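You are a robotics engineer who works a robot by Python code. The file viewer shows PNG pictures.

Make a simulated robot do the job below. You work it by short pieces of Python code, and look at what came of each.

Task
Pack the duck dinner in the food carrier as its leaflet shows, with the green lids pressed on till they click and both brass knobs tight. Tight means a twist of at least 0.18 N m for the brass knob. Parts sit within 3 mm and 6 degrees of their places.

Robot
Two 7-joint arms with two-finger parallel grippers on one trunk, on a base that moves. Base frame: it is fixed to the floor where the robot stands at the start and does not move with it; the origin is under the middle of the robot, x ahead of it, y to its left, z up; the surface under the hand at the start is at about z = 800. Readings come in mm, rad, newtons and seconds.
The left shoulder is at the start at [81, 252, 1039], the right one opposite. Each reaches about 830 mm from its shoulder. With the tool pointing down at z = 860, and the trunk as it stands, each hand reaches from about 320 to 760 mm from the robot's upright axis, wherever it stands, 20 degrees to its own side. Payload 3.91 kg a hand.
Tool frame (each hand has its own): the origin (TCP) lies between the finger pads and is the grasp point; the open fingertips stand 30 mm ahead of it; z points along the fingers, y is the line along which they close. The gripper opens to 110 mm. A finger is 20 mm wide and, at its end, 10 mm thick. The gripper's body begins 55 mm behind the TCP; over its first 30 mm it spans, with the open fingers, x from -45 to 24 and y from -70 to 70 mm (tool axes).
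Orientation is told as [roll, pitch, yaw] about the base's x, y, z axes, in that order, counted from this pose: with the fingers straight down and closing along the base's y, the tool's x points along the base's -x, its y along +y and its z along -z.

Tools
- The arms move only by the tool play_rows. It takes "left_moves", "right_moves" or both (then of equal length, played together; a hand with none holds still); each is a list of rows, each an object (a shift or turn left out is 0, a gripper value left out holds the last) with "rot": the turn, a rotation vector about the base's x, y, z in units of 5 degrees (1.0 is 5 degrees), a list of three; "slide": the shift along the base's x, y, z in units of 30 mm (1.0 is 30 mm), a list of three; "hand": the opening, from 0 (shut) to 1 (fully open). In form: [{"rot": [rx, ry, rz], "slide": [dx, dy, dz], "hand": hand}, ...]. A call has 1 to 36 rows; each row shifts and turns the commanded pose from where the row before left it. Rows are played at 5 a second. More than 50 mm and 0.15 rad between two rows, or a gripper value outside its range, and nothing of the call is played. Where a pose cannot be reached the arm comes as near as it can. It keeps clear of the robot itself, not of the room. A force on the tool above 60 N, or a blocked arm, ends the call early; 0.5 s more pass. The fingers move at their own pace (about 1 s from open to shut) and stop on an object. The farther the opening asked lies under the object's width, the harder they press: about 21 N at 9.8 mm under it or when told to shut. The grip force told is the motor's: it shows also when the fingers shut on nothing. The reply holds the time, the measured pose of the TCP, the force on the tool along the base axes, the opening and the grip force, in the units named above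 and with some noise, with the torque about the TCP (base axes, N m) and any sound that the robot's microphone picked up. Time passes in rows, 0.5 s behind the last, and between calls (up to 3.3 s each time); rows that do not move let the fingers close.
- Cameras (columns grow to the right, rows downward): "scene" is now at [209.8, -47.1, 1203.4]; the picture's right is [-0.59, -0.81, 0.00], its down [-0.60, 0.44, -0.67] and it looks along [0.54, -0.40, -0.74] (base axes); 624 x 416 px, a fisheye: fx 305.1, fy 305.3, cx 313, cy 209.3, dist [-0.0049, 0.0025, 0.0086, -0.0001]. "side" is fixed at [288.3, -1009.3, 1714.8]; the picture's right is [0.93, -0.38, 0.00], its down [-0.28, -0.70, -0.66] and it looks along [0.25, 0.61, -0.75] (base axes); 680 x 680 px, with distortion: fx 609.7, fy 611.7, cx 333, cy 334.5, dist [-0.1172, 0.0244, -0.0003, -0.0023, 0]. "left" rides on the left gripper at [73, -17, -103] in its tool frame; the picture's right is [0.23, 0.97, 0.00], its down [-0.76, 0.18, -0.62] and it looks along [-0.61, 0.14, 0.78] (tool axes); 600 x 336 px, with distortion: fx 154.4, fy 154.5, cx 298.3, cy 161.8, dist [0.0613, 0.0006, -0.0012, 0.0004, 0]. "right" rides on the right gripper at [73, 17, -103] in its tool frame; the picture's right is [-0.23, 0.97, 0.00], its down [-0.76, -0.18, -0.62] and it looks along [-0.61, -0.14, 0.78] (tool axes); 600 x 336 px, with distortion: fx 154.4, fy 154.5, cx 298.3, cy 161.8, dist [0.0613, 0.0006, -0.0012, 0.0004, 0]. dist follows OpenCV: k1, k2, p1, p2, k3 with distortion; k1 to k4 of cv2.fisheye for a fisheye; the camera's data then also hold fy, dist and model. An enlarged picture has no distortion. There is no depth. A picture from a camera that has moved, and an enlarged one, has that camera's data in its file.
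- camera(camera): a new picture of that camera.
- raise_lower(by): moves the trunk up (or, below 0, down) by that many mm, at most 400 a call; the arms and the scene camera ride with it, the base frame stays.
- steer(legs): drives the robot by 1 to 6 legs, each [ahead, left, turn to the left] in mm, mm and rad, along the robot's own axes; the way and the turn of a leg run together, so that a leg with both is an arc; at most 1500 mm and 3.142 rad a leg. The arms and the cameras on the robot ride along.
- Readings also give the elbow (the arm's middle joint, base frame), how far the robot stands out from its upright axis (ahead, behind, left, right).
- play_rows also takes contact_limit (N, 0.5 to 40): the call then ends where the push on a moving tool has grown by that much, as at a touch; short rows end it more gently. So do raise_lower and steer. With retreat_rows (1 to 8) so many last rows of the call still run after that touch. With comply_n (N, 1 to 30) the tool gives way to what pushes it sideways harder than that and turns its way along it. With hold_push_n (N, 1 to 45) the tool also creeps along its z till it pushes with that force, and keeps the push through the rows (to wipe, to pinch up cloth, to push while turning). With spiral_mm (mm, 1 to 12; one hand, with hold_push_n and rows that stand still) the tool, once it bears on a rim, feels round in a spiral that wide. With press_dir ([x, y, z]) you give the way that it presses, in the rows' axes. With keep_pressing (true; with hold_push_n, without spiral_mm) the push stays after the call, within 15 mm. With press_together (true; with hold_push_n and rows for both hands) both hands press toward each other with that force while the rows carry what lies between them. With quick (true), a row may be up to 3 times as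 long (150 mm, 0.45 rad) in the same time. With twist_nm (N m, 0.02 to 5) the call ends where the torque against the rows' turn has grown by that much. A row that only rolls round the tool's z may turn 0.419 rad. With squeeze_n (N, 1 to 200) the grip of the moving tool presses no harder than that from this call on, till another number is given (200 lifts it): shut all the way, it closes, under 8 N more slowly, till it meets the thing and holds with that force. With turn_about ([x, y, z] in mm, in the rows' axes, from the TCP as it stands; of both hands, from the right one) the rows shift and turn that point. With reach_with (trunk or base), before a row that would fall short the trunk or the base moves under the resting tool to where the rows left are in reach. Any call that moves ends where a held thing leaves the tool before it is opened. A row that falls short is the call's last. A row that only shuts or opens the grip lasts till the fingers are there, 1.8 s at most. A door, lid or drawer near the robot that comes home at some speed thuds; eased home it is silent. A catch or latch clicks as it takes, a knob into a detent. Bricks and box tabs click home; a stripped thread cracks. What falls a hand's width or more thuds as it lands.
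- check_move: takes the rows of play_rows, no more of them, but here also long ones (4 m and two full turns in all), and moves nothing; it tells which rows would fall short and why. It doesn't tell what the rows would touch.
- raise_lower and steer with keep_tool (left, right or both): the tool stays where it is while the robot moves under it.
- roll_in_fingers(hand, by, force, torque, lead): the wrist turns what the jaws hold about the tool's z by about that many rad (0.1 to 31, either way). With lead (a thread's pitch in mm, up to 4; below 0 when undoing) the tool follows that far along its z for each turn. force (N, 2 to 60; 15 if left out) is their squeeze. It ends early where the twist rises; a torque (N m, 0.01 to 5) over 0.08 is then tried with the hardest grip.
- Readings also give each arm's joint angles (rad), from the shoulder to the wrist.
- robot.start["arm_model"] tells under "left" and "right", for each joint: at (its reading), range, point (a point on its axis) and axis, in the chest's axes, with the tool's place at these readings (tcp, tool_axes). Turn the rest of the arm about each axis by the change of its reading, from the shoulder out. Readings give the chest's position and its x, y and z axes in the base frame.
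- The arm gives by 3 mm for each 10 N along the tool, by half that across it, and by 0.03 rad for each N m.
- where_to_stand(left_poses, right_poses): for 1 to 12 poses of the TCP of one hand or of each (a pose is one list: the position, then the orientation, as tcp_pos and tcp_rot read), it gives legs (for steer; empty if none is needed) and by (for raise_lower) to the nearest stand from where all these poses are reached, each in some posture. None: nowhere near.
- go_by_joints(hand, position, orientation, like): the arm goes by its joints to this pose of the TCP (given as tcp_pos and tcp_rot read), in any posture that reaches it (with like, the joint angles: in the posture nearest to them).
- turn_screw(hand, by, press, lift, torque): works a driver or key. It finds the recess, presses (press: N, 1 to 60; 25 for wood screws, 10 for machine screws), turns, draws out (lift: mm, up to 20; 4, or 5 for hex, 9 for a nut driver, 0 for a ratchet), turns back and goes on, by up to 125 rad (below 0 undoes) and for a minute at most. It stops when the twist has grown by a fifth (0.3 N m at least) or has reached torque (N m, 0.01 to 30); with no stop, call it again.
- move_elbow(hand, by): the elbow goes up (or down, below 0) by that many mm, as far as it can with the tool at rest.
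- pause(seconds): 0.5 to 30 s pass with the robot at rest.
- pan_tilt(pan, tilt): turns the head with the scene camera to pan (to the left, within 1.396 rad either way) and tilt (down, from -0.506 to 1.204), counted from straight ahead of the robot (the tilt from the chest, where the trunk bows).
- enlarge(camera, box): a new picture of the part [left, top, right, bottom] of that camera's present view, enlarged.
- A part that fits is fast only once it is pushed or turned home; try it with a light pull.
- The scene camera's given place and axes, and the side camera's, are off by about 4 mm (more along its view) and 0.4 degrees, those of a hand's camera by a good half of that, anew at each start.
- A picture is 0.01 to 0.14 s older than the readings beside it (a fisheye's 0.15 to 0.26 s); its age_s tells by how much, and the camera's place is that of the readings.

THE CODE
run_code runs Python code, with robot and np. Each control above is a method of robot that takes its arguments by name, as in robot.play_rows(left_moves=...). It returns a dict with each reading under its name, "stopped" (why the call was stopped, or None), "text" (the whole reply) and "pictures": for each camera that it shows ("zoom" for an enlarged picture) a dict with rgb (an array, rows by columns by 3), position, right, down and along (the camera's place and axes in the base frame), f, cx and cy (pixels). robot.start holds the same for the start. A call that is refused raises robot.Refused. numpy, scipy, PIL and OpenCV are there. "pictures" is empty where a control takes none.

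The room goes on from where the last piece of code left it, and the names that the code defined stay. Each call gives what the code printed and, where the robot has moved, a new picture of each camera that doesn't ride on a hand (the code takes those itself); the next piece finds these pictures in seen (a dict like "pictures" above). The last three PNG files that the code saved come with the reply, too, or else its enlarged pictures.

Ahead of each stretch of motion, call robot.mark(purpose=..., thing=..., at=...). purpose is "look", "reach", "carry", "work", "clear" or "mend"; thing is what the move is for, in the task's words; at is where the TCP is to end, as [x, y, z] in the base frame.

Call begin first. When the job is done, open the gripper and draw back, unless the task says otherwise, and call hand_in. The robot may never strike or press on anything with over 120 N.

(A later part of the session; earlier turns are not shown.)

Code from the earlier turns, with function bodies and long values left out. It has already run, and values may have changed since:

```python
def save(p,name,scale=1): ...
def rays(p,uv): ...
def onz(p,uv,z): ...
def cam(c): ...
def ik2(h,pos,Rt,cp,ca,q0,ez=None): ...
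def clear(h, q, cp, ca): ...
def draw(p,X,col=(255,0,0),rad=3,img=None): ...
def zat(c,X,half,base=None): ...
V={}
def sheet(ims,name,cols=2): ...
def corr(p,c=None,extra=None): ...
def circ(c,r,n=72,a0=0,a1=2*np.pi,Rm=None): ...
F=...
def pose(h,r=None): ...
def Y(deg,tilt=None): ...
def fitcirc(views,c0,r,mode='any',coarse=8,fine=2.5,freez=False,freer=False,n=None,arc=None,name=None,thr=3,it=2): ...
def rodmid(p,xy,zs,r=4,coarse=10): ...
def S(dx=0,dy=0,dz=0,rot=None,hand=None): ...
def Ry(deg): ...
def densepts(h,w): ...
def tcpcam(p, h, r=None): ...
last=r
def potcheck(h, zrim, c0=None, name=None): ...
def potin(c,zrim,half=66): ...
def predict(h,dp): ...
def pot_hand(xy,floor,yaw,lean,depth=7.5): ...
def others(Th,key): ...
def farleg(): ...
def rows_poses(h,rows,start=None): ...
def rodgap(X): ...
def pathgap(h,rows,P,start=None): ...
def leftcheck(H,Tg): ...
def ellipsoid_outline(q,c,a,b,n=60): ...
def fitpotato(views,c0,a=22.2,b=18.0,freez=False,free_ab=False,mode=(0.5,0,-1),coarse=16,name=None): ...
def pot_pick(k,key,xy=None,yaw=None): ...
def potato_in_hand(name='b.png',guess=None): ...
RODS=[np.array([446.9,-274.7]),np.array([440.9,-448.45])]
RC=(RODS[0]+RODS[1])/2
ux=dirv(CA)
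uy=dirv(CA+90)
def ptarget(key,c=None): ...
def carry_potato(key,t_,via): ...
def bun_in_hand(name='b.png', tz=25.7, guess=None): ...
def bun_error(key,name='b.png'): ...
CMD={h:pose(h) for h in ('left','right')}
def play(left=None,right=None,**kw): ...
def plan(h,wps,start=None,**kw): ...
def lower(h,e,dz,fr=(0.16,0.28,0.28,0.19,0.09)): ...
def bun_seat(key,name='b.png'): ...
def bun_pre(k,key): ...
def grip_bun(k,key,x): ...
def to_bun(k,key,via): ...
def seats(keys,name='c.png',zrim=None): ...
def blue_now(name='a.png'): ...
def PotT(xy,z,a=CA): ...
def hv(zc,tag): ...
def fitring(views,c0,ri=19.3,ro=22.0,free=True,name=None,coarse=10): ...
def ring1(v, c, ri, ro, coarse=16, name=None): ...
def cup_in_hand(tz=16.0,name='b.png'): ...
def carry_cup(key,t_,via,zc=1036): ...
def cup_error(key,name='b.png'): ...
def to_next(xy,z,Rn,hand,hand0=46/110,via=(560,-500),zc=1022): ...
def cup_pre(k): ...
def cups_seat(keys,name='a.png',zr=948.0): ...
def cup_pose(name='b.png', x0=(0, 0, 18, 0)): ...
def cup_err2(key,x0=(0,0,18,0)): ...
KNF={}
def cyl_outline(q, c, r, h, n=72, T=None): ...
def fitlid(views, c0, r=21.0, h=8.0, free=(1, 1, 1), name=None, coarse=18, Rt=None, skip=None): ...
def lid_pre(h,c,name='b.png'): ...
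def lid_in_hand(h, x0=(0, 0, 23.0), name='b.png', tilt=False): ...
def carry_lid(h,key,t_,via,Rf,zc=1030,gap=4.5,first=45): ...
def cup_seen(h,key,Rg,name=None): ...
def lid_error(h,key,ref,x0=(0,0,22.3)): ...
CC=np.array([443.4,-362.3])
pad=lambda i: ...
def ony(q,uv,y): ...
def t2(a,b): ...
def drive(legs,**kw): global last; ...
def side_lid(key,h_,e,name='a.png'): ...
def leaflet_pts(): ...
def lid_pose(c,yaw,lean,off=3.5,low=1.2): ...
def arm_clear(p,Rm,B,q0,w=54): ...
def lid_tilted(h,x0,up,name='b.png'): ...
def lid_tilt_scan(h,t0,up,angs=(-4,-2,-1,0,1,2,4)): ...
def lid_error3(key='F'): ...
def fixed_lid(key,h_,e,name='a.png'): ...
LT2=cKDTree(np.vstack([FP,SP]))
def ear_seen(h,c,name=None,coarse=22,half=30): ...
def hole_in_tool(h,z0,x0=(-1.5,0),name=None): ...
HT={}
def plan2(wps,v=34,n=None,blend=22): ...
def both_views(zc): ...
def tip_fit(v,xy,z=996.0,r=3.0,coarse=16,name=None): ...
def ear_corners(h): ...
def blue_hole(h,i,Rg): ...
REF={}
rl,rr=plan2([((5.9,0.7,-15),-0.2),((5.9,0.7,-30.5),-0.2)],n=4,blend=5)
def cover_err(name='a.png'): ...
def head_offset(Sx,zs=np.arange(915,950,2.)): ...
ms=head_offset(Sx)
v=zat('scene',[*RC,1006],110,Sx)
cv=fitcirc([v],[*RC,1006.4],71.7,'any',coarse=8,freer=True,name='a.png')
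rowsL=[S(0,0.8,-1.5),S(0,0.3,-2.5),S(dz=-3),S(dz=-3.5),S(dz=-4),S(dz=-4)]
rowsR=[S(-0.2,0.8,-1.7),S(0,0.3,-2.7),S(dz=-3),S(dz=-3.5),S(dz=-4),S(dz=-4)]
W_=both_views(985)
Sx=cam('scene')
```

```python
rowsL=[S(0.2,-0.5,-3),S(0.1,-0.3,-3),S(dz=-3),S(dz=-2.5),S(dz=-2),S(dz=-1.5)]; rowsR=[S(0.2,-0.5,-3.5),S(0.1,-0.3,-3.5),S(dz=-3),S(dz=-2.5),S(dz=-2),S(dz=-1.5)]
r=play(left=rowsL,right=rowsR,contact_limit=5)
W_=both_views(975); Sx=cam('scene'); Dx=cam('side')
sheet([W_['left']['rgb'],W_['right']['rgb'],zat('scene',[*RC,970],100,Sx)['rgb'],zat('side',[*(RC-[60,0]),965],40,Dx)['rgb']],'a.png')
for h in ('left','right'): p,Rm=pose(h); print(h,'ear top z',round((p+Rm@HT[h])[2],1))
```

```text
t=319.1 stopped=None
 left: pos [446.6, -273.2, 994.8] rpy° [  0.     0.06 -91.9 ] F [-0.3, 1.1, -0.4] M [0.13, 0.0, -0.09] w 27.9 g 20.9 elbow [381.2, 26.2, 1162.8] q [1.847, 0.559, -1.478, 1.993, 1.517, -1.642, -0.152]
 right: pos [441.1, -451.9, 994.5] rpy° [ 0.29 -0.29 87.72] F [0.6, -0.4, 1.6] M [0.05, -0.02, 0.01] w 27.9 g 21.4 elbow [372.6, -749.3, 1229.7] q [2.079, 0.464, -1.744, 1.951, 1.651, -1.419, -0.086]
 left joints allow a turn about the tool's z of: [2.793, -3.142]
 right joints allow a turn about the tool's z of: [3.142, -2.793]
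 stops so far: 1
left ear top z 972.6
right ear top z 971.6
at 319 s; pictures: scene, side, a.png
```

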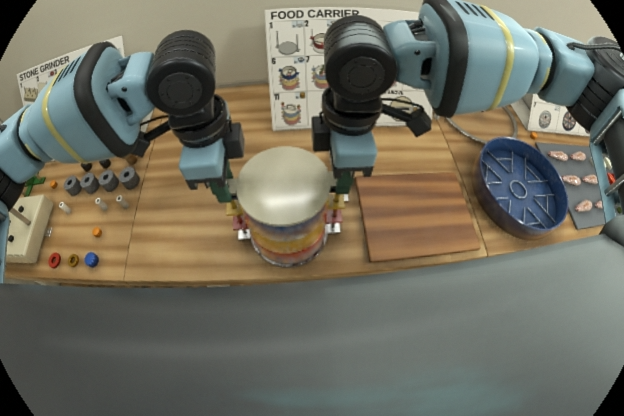

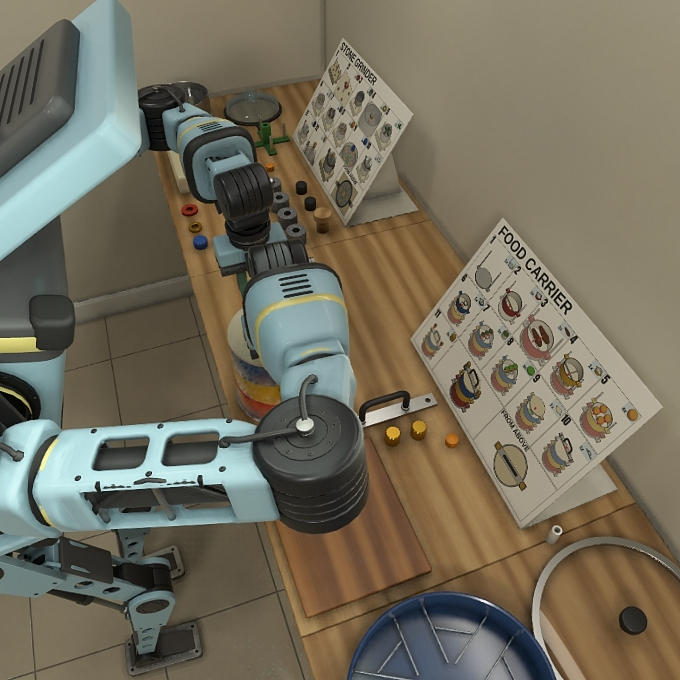

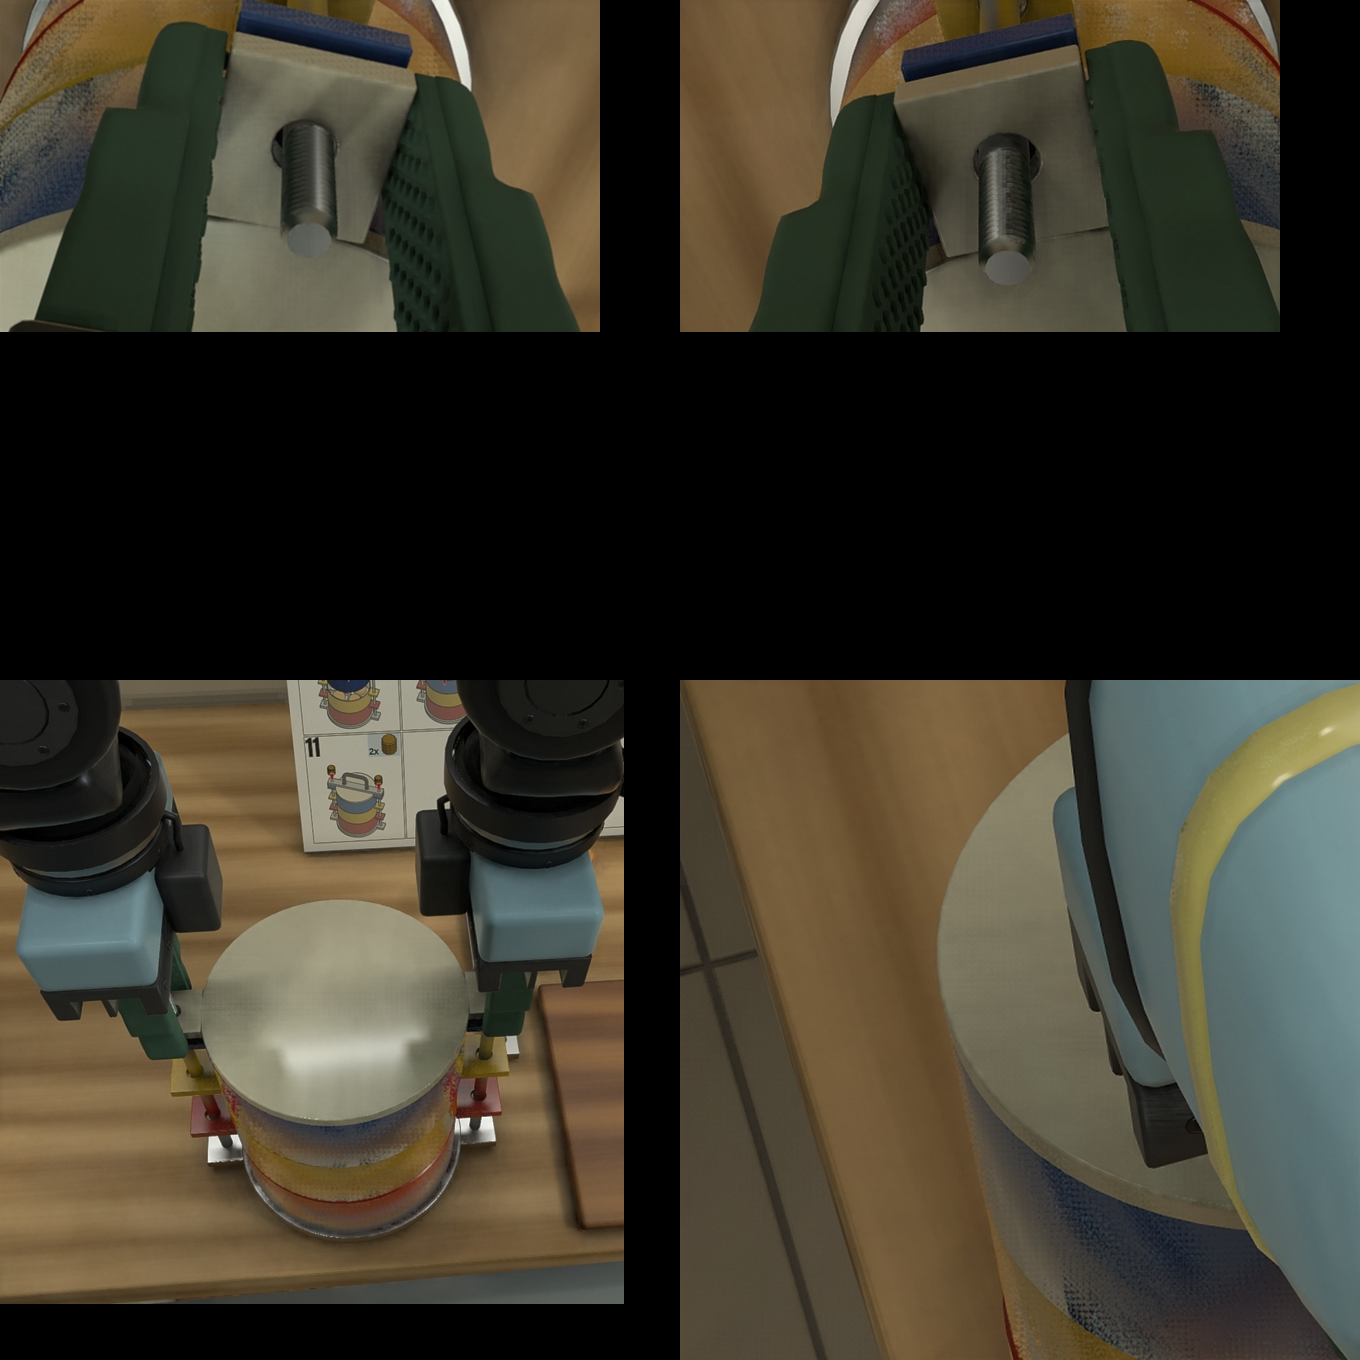

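```python
import inspect
Sx=cam('scene'); Sd=cam('side'); L=cam('left'); Rg=cam('right')
save(Sx,'a.png',2); save(zat('side',np.array([500,-420,920.]),130,Sd),'b.png'); sheet([L,Rg],'c.png',1)
```

```text
at 319 s; pictures: a.png, b.png, c.png
```

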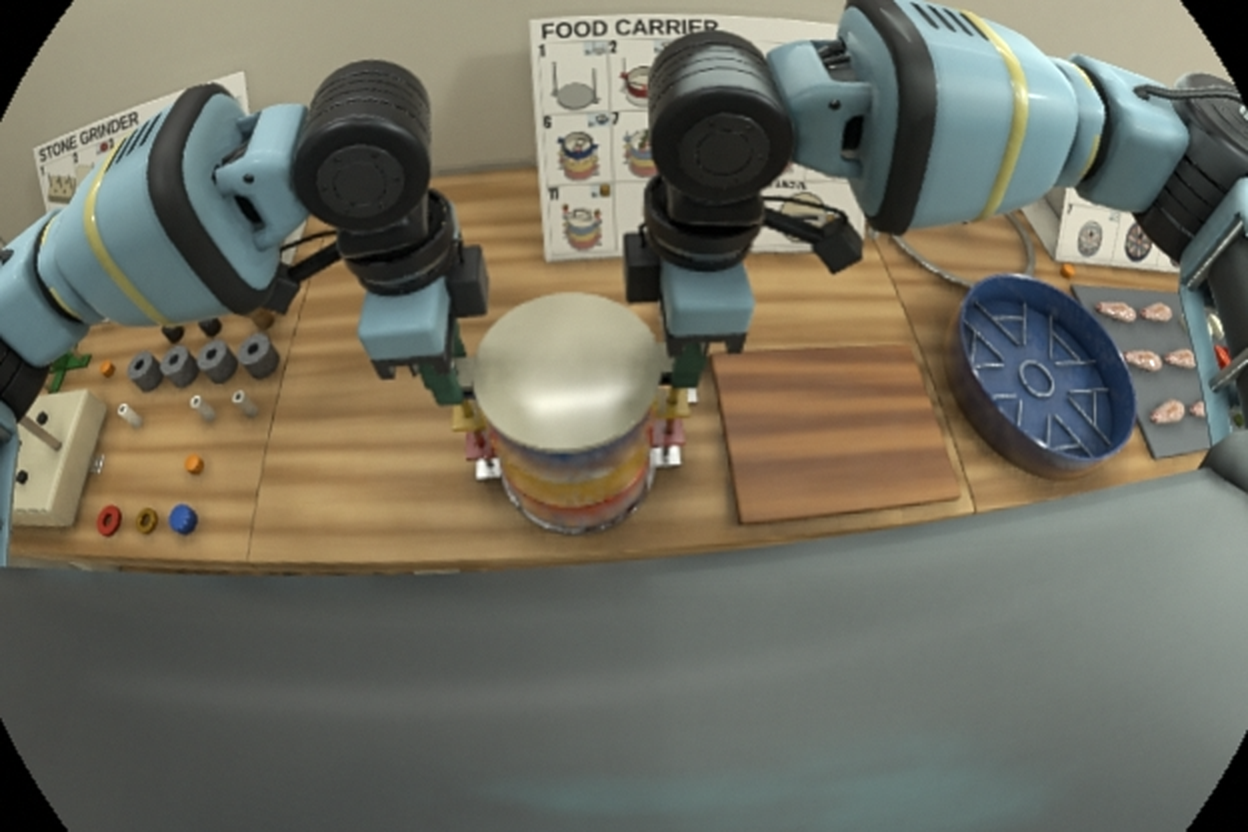

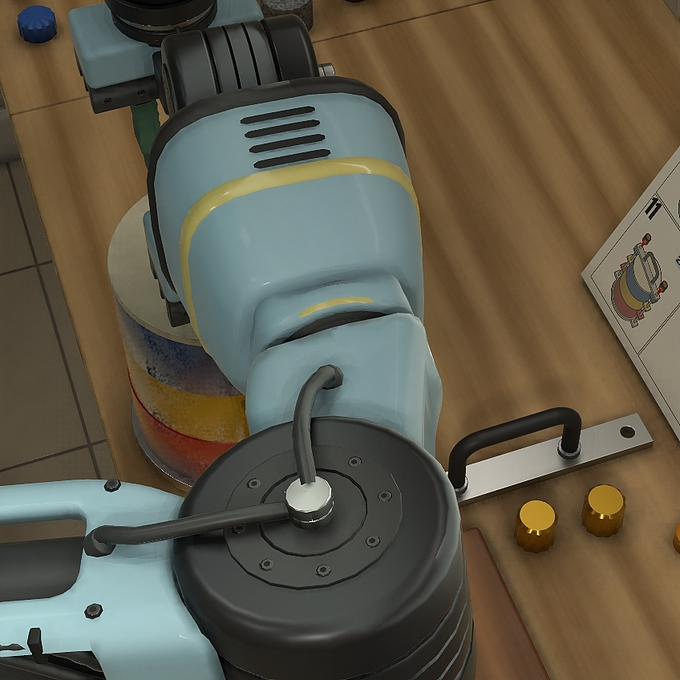

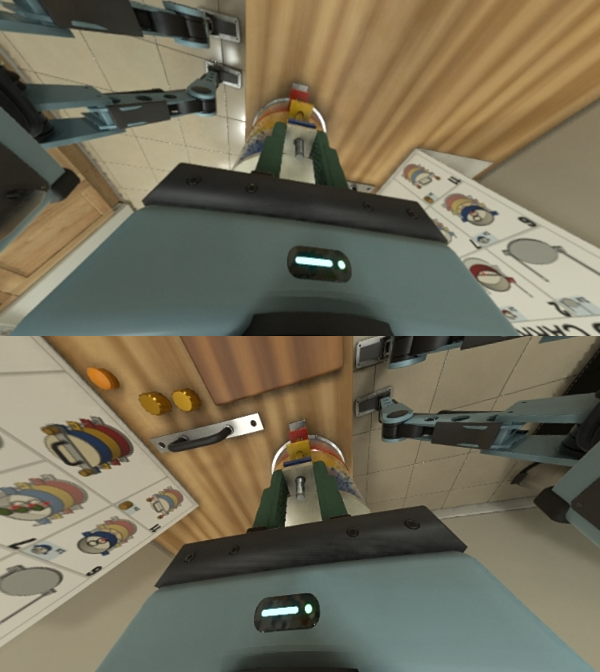

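```python
robot.mark(purpose='clear',thing='cream cover',at=[443.9,-361.6,1044])
rows=[S(hand=0.39),S(),S(dz=6),S(dz=14),S(dz=17),S(dz=13)]
r=play(rows,rows,contact_limit=None) if False else play(rows,rows)
Sx=cam('scene'); L=cam('left'); Rg=cam('right')
save(zat('scene',np.array([444,-362,950.]),75,Sx),'a.png')
sheet([zat('left',np.r_[RODS[0][:2],972],60,L),zat('right',np.r_[RODS[1][:2],972],60,Rg)],'b.png',1)
```

```text
t=320.9 stopped=None
 left: pos [448.7, -271.3, 1041.7] rpy° [  0.11  -0.06 -91.9 ] F [0.8, 0.1, -0.6] M [0.04, 0.01, 0.04] w 42.9 g 0.0 elbow [380.5, 25.3, 1189.7] q [1.911, 0.553, -1.415, 1.981, 1.607, -1.71, -0.154]
 right: pos [440.8, -449.5, 1043.4] rpy° [ 0.29 -0.29 87.72] F [1.0, -0.4, 1.6] M [0.01, -0.01, 0.01] w 43.0 g 0.1 elbow [369.1, -747.1, 1257.5] q [2.152, 0.464, -1.686, 1.937, 1.751, -1.482, -0.101]
 left joints allow a turn about the tool's z of: [2.793, -3.142]
 right joints allow a turn about the tool's z of: [3.142, -2.793]
 stops so far: 1
at 321 s; pictures: scene, side, a.png, b.png
```

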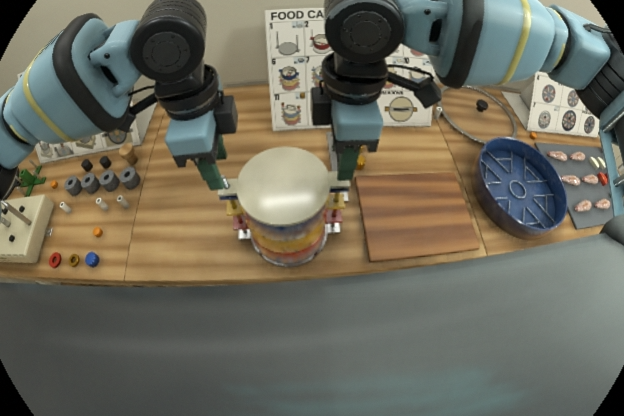

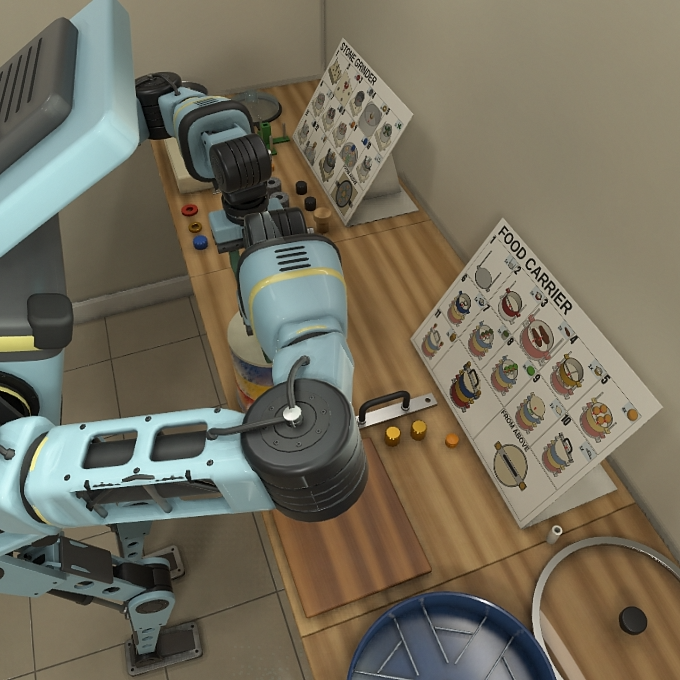

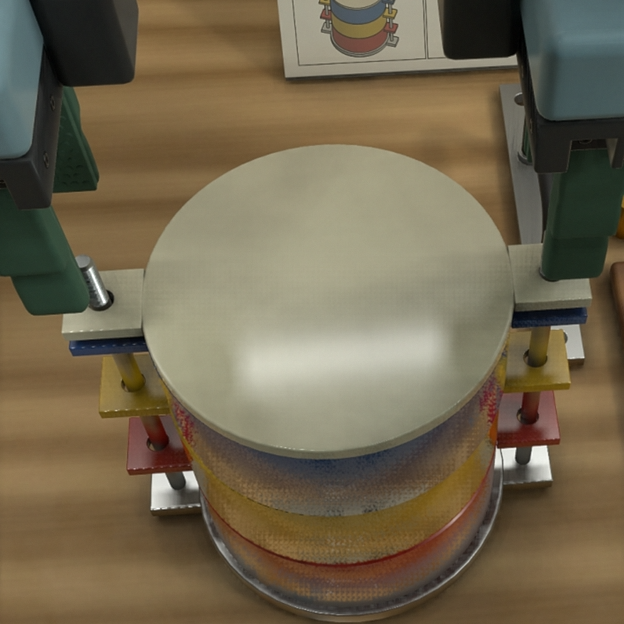

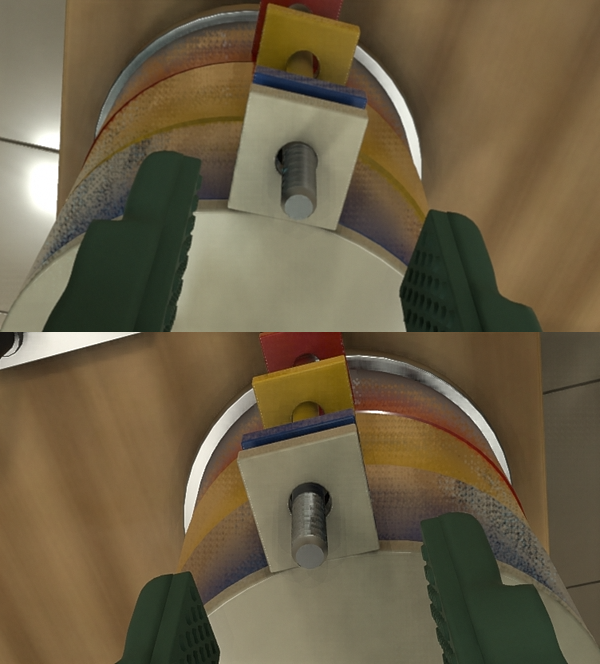

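```python
Sd=cam('side')
zs=zat('scene',np.array([444,-362,965.]),58,Sx)
zl=zat('left',np.r_[RODS[0][:2],985],34,L); zr=zat('right',np.r_[RODS[1][:2],985],34,Rg)
print('head off',head_offset(Sx) if True else None)
for z in (972,975,978):
    x=fitcirc([zs],[443.5,-362,z],70,'any',coarse=25,fine=4,freer=True,it=3,name='a.png'); print(z,x.round(2),fitcirc.med)
for h,z_,rr in (('left',zl,RODS[0]),('right',zr,RODS[1])):
    v=tcpcam(z_,h)
    x=fitcirc([v],np.r_[rr[:2],996],3.0,'any',coarse=25,fine=4,freer=True,it=3); print(h,x.round(2),fitcirc.med)
zb=zat('side',np.array([600,-490,820.]),50,Sd)
q=corr(zb)
im=draw(q,circ(np.r_[F['barF'][:2],806.7],5),(255,0,255),0.7)
save(im,'b.png')
zL=zat('side',np.array([800,-620,900.]),60,Sd); save(zL,'c.png')
print(F['barN'],F['barF'],KNF)
```

```text
head off [(array([ 0.34, -0.94]), np.float64(411.0670533803545), np.float64(-1.7000000000000437), np.float64(0.22421378289824584)), (array([-0.27, -0.96]), np.float64(311.07297035343834), np.float64(-2.0000000000000426), np.float64(0.221168131879557))]
972 [ 439.79 -362.92  972.     70.92] 0.054204549612236974
975 [ 437.7  -363.    975.     70.36] 0.05026294341467974
978 [ 439.55 -362.95  978.     70.7 ] 0.06413997397744708
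left [ 448.01 -274.66  996.      3.02] 0.03546636386229762
right [ 441.62 -448.15  996.      3.01] 0.018902614940096374
[ 512.41 -479.5   806.68    5.02] [ 686.35 -486.35  806.67    4.92] {1: array([ 592.3 , -533.2 ,  825.  ,   11.54]), 2: array([ 639.36, -539.6 ,  824.77,   11.5 ])}
at 321 s; pictures: a.png, b.png, c.png
```

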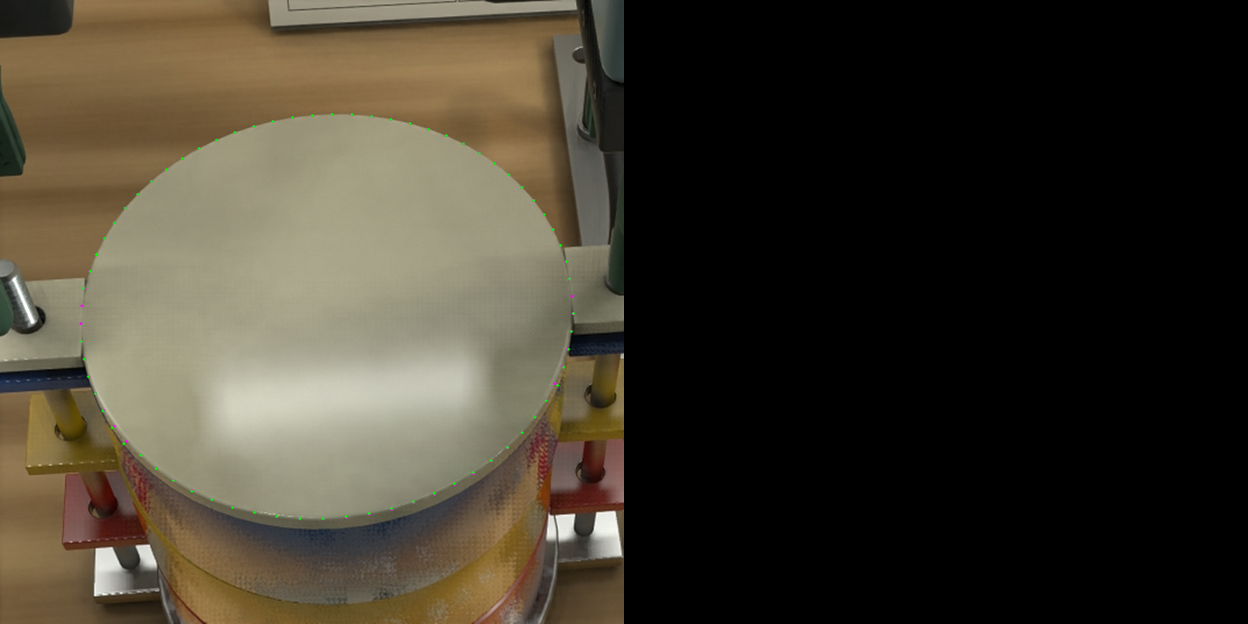

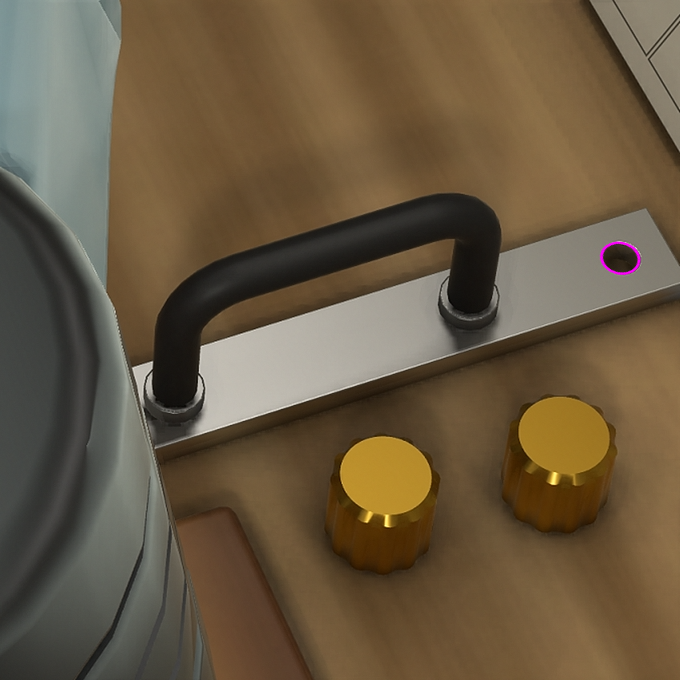

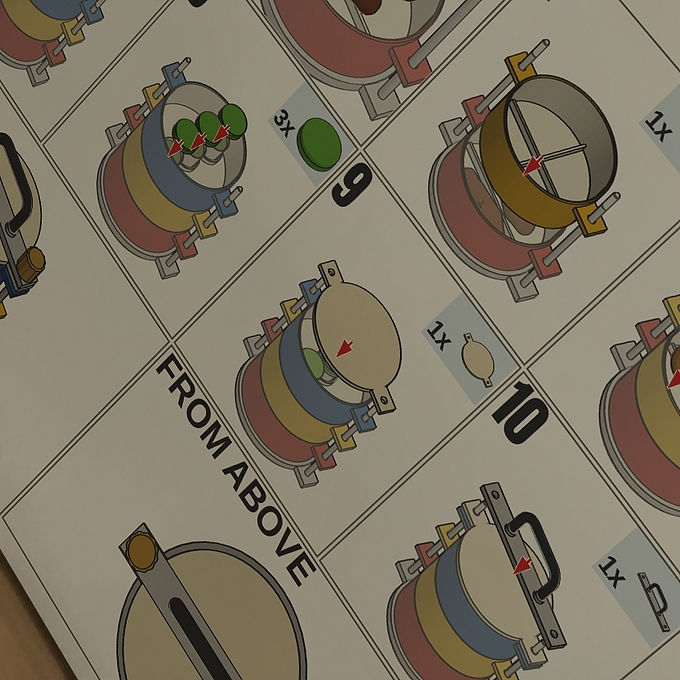

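```python
bN,bF=F['barN'][:2],F['barF'][:2]; BM=(bN+bF)/2; bu=(bF-bN)/np.linalg.norm(bF-bN); BA=np.degrees(np.arctan2(bu[1],bu[0])); bn=np.array([-bu[1],bu[0]])
print(BM,BA,np.linalg.norm(bF-bN))
def onplane(q,uv):
    d_=rays(q,np.array(uv,float)); o=q['position']; t=((BM-o[:2])@bn)/(d_[:,:2]@bn); X=o+d_*t[:,None]
    return np.c_[(X[:,:2]-BM)@bu,X[:,2]]
print(onplane(q,[[320,250],[230,277],[410,222],[175,398],[470,300],[178,340],[476,260]]).round(1))
# tube width
print(np.linalg.norm(q['position']-np.r_[BM,844])/q['f']*46)
RB=Y(180+BA)
HZ=844
pl,Rl=CMD['left']; pr,Rr=CMD['right']
rowsR=plan('right',[((470,-465,1046),Y(100),0.39),((BM[0]-10,BM[1]-2,1010),Y(160),0.4),((BM[0],BM[1],930),RB,0.4),((BM[0],BM[1],895),RB,0.4)],v=36,w=0.14,blend=30)
rowsL=plan('left',[((455,-215,1048),Y(-80),None),((470,-85,1050),Y(-15),None)],n=len(rowsR),blend=25)
print(len(rowsR))
print(robot.check_move(left_moves=rowsL,right_moves=rowsR)['text'])
print(pathgap('right',rowsR,densepts('right',44),CMD['right']))
print(pathgap('left',rowsL,densepts('left',44),CMD['left']))
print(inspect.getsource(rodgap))
```

```text
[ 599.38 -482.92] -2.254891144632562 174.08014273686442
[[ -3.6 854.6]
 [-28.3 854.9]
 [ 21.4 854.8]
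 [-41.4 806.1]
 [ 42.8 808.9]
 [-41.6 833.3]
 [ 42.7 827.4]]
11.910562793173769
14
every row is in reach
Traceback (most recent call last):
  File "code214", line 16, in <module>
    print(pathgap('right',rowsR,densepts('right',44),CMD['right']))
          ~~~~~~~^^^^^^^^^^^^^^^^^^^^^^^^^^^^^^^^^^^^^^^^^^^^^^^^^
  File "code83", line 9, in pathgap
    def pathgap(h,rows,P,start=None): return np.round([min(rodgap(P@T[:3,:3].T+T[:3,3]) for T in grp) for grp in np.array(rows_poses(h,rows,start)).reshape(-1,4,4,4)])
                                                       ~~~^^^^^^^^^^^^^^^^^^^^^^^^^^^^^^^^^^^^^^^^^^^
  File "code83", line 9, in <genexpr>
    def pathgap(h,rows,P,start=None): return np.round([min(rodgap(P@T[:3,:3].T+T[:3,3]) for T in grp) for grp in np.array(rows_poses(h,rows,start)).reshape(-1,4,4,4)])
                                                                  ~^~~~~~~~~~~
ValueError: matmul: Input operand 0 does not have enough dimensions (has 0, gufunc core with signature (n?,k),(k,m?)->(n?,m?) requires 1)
at 321 s; pictures: scene, side
```

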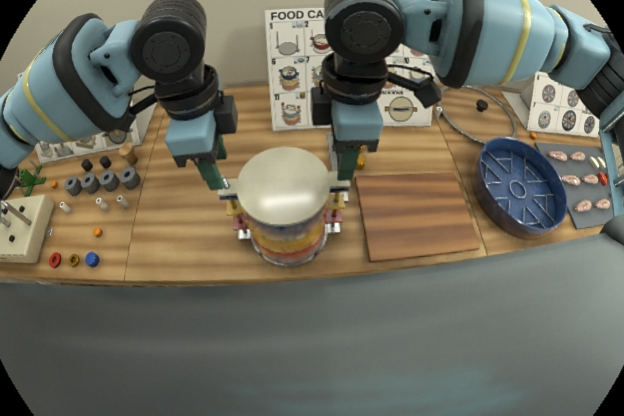

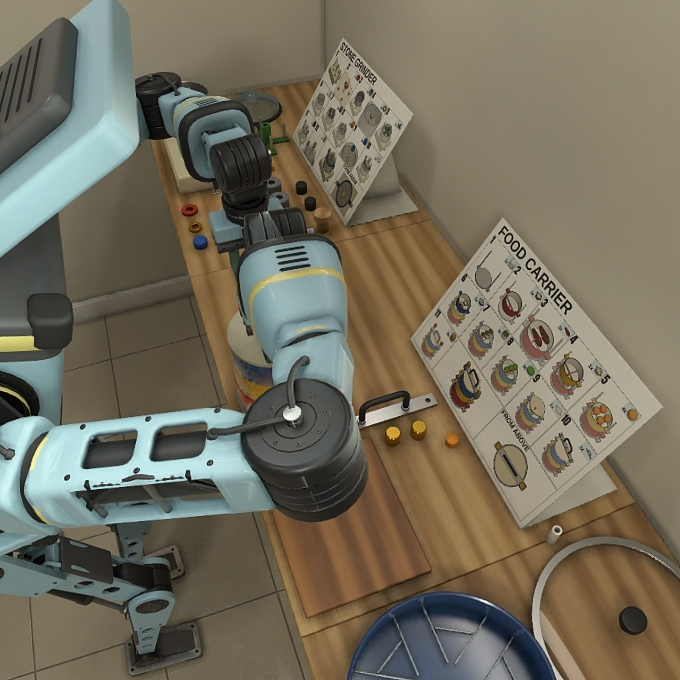

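```python
def allpts(h,w): return np.vstack(list(densepts(h,w).values()))
def stackgap(X,top=974):
    T=np.c_[(X[:,:2]-RC[:2])@ux[:2],(X[:,:2]-RC[:2])@uy[:2],X[:,2]]
    a=np.hypot(np.maximum(np.hypot(T[:,0],T[:,1])-74,0),np.maximum(T[:,2]-top,0))
    b=np.linalg.norm(np.maximum(np.c_[np.abs(T[:,0])-15,np.abs(T[:,1])-102,T[:,2]-top],0),axis=1)
    return min(a.min(),b.min(),rodgap(X))
def chk(h,rows,w,extra=None):
    P=allpts(h,w); 
    if extra is not None: P=np.vstack([P,extra])
    Ts=rows_poses(h,rows,CMD[h]); g=[stackgap(P@T[:3,:3].T+T[:3,3]) for T in Ts]; lf=[LT2.query((P@T[:3,:3].T+T[:3,3])[::5])[0].min() for T in Ts[3::4]]
    qq=np.array(last[h+'_joint angles']); fo=[]
    for T in Ts[3::4]:
        qq,e=ik2(h,T[:3,3],T[:3,:3],last['chest position'],last['chest axes'],qq); c=clear(h,qq,last['chest position'],last['chest axes']); fo.append(min(c['fore'],c['wrist']))
    print(h,'stack',np.round(np.array(g).reshape(-1,4).min(1)),'\n leaflet',np.round(lf),'\n forearm',fo,'q end',np.round(qq,2),e)
print(ux,uy)
chk('right',rowsR,44); chk('left',rowsL,44)
rowsG=rowsR+[S(dz=-33)]; chk('right',rowsG,44); print(robot.check_move(right_moves=rowsG)['text'])
```

```text
[ 1.   -0.03] [0.03 1.  ]
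right stack [20. 16. 16. 23. 35. 44. 57. 73. 82. 90. 95. 78. 75. 75.] 
 leaflet [317. 303. 287. 271. 256. 241. 227. 214. 200. 186. 168. 146. 129. 122.] 
 forearm [177, 179, 179, 177, 177, 175, 174, 173, 173, 168, 150, 127, 109, 101] q end [ 1.84  0.3  -1.76  1.22  1.56 -1.34 -2.2 ] 4.084965625712428e-07
left stack [ 23.  24.  37.  53.  61.  69.  77.  86.  95. 105. 115. 126. 137. 146.] 
 leaflet [329. 334. 341. 346. 352. 359. 367. 363. 357. 352. 347. 344. 342. 341.] 
 forearm [166, 179, 188, 192, 196, 201, 206, 211, 217, 224, 231, 238, 244, 247] q end [ 1.91  1.05 -1.39  2.01  1.63 -1.72  0.73] 4.3218377887385365e-07
right stack [20. 16. 16. 23. 35. 44. 57. 73. 82. 90. 95. 78. 75. 75. 75.] 
 leaflet [317. 303. 287. 271. 256. 241. 227. 214. 200. 186. 168. 146. 129. 122. 106.] 
 forearm [177, 179, 179, 177, 177, 175, 174, 173, 173, 168, 150, 127, 109, 101, 84] q end [ 1.79  0.28 -1.77  1.17  1.53 -1.29 -2.22] 1.23421298635007e-06
every row is in reach
at 321 s; pictures: scene, side
```

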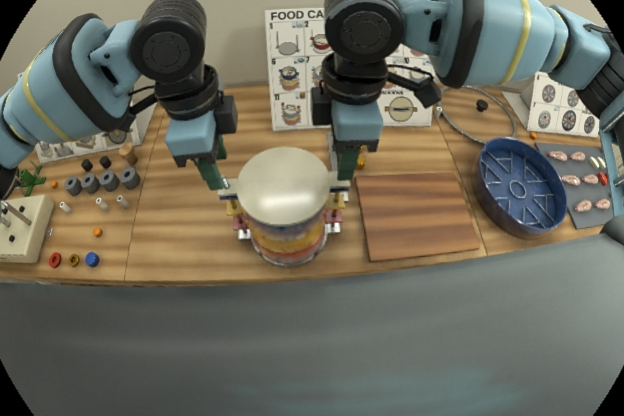

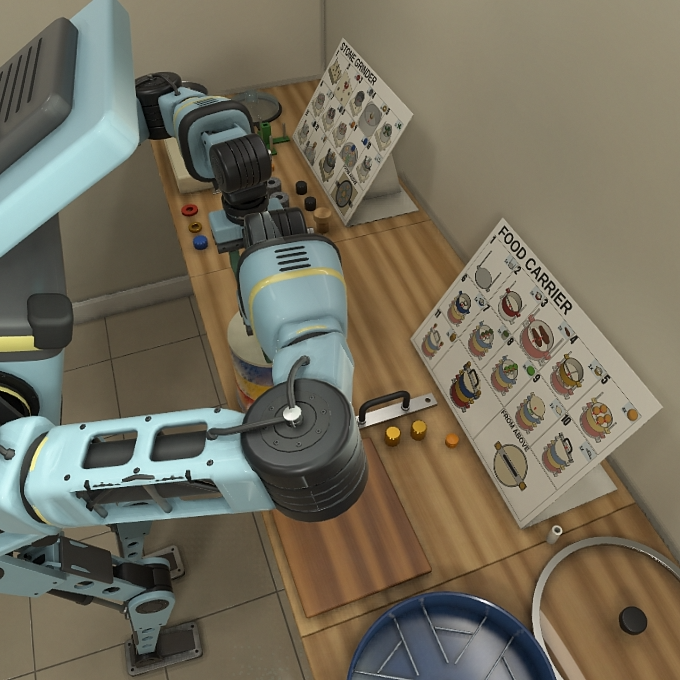

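```python
robot.mark(purpose='reach',thing='handle bar',at=[BM[0],BM[1],862])
r=play(rowsL,rowsR)
Sx=cam('scene'); L=cam('left'); Rg=cam('right'); Sd=cam('side')
sheet([L,Rg],'a.png',1)
save(zat('scene',np.array([500,-420,900.]),90,Sx),'b.png')
sheet([zat('left',np.array([445,-330,965.]),60,L),zat('right',np.r_[BM+bu*40,820],90,Rg)],'c.png',1)
```

```text
t=324.2 stopped=None
 left: pos [469.9, -84.9, 1050.7] rpy° [ -0.23   0.11 -15.13] F [0.2, -0.8, -0.1] M [-0.03, 0.0, 0.0] w 42.9 g 0.0 elbow [280.8, 154.3, 1192.5] q [1.93, 1.049, -1.393, 2.011, 1.641, -1.724, 0.728]
 right: pos [598.5, -483.0, 893.4] rpy° [  0.    -0.11 177.5 ] F [0.3, 0.6, -0.5] M [0.03, -0.01, 0.0] w 44.1 g 0.1 elbow [391.3, -699.8, 1154.7] q [1.855, 0.307, -1.763, 1.229, 1.566, -1.339, -2.192]
 left joints allow a turn about the tool's z of: [3.665, -2.269]
 right joints allow a turn about the tool's z of: [5.061, -0.698]
 stops so far: 1
at 324 s; pictures: scene, side, a.png, b.png, c.png
```

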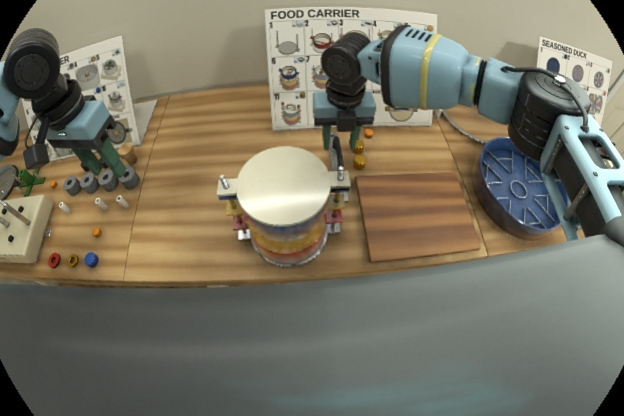

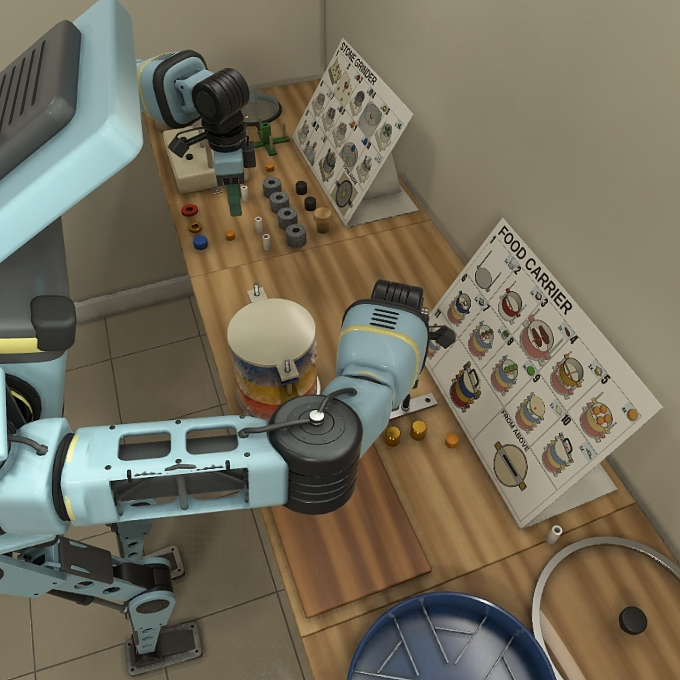

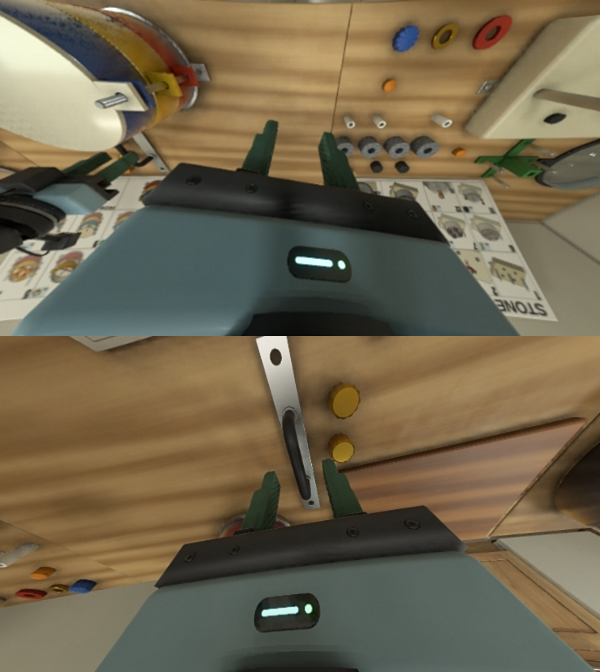

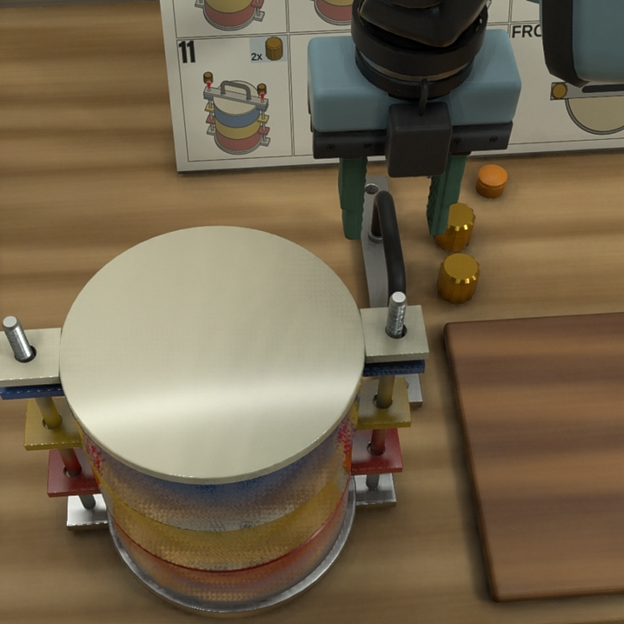

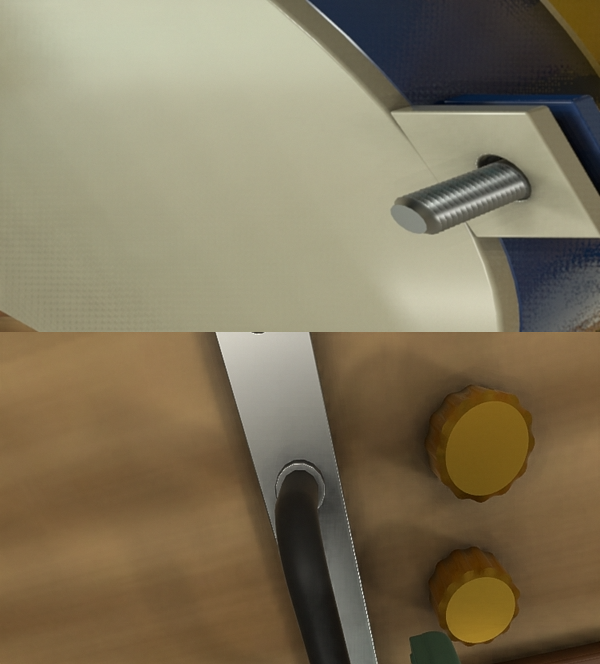

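```python
zd=zat('side',np.array([444,-362,955.]),62,Sd); zs=zat('scene',np.array([444,-362,965.]),72,Sx)
x=fitcirc([zd],[443.5,-362,972],71,'any',coarse=20,fine=4,freer=True,it=3); print('side',x.round(2),fitcirc.med)
x=fitcirc([zs],[441,-362,972],71,'any',coarse=20,fine=4,freer=True,it=3); print('head',x.round(2),fitcirc.med)
# rod tips in each camera
tips={}
for k in (0,1):
    for c,b in (('scene',Sx),('side',Sd)):
        z_=zat(c,np.r_[RODS[k][:2],990],26 if c=='scene' else 28,b); tips[c,k]=z_
        x=fitcirc([z_],np.r_[RODS[k][:2]-([3,0] if c=='scene' else 0),996],3.0,'any',coarse=30,fine=4,it=3); print(c,k,x.round(2),fitcirc.med)
sheet([zd,zs],'a.png')
sheet([tips[k] for k in tips],'b.png')
out=[]
for nm,hh in (('F',bF),('N',bN)):
    v=tcpcam(zat('right',np.r_[hh,806.7],26,Rg),'right')
    x=fitcirc([v],np.r_[hh,806.7],5,'dark_in',coarse=25,fine=4,it=3); print(nm,x.round(2),fitcirc.med,x[:2]-hh); out.append(draw(v,circ(x[:3],5),(255,0,255),0.7))
for k in (1,2):
    v=tcpcam(zat('right',KNF[k][:3],34,Rg),'right')
    x=fitcirc([v],KNF[k][:3],11.5,'any',coarse=15,fine=4,it=3); print(k,x.round(2),fitcirc.med,x[:2]-KNF[k][:2]); out.append(draw(v,circ(x[:3],11.5),(255,0,255),0.7))
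sheet(out,'c.png')
```

```text
side [ 443.33 -362.14  972.     71.71] 0.08440651764296092
head [ 443.58 -362.82  972.     71.78] 0.07420055068311626
scene 0 [ 447.75 -274.66  996.      3.  ] 0.027114927496175723
side 0 [ 447.28 -273.47  996.      3.  ] 0.05128052719206666
scene 1 [ 442.01 -449.14  996.      3.  ] 0.029490328186924764
side 1 [ 441.16 -447.47  996.      3.  ] 0.04226678687221064
F [ 685.44 -485.48  806.7     5.  ] 0.09661472304796881 [-0.91  0.87]
N [ 511.3  -478.66  806.7     5.  ] 0.16421919636823246 [-1.11  0.84]
1 [ 591.09 -532.45  825.     11.5 ] 0.06421556452832178 [-1.22  0.75]
2 [ 638.35 -539.    824.77   11.5 ] 0.050791954603999656 [-1.02  0.6 ]
at 324 s; pictures: a.png, b.png, c.png
```

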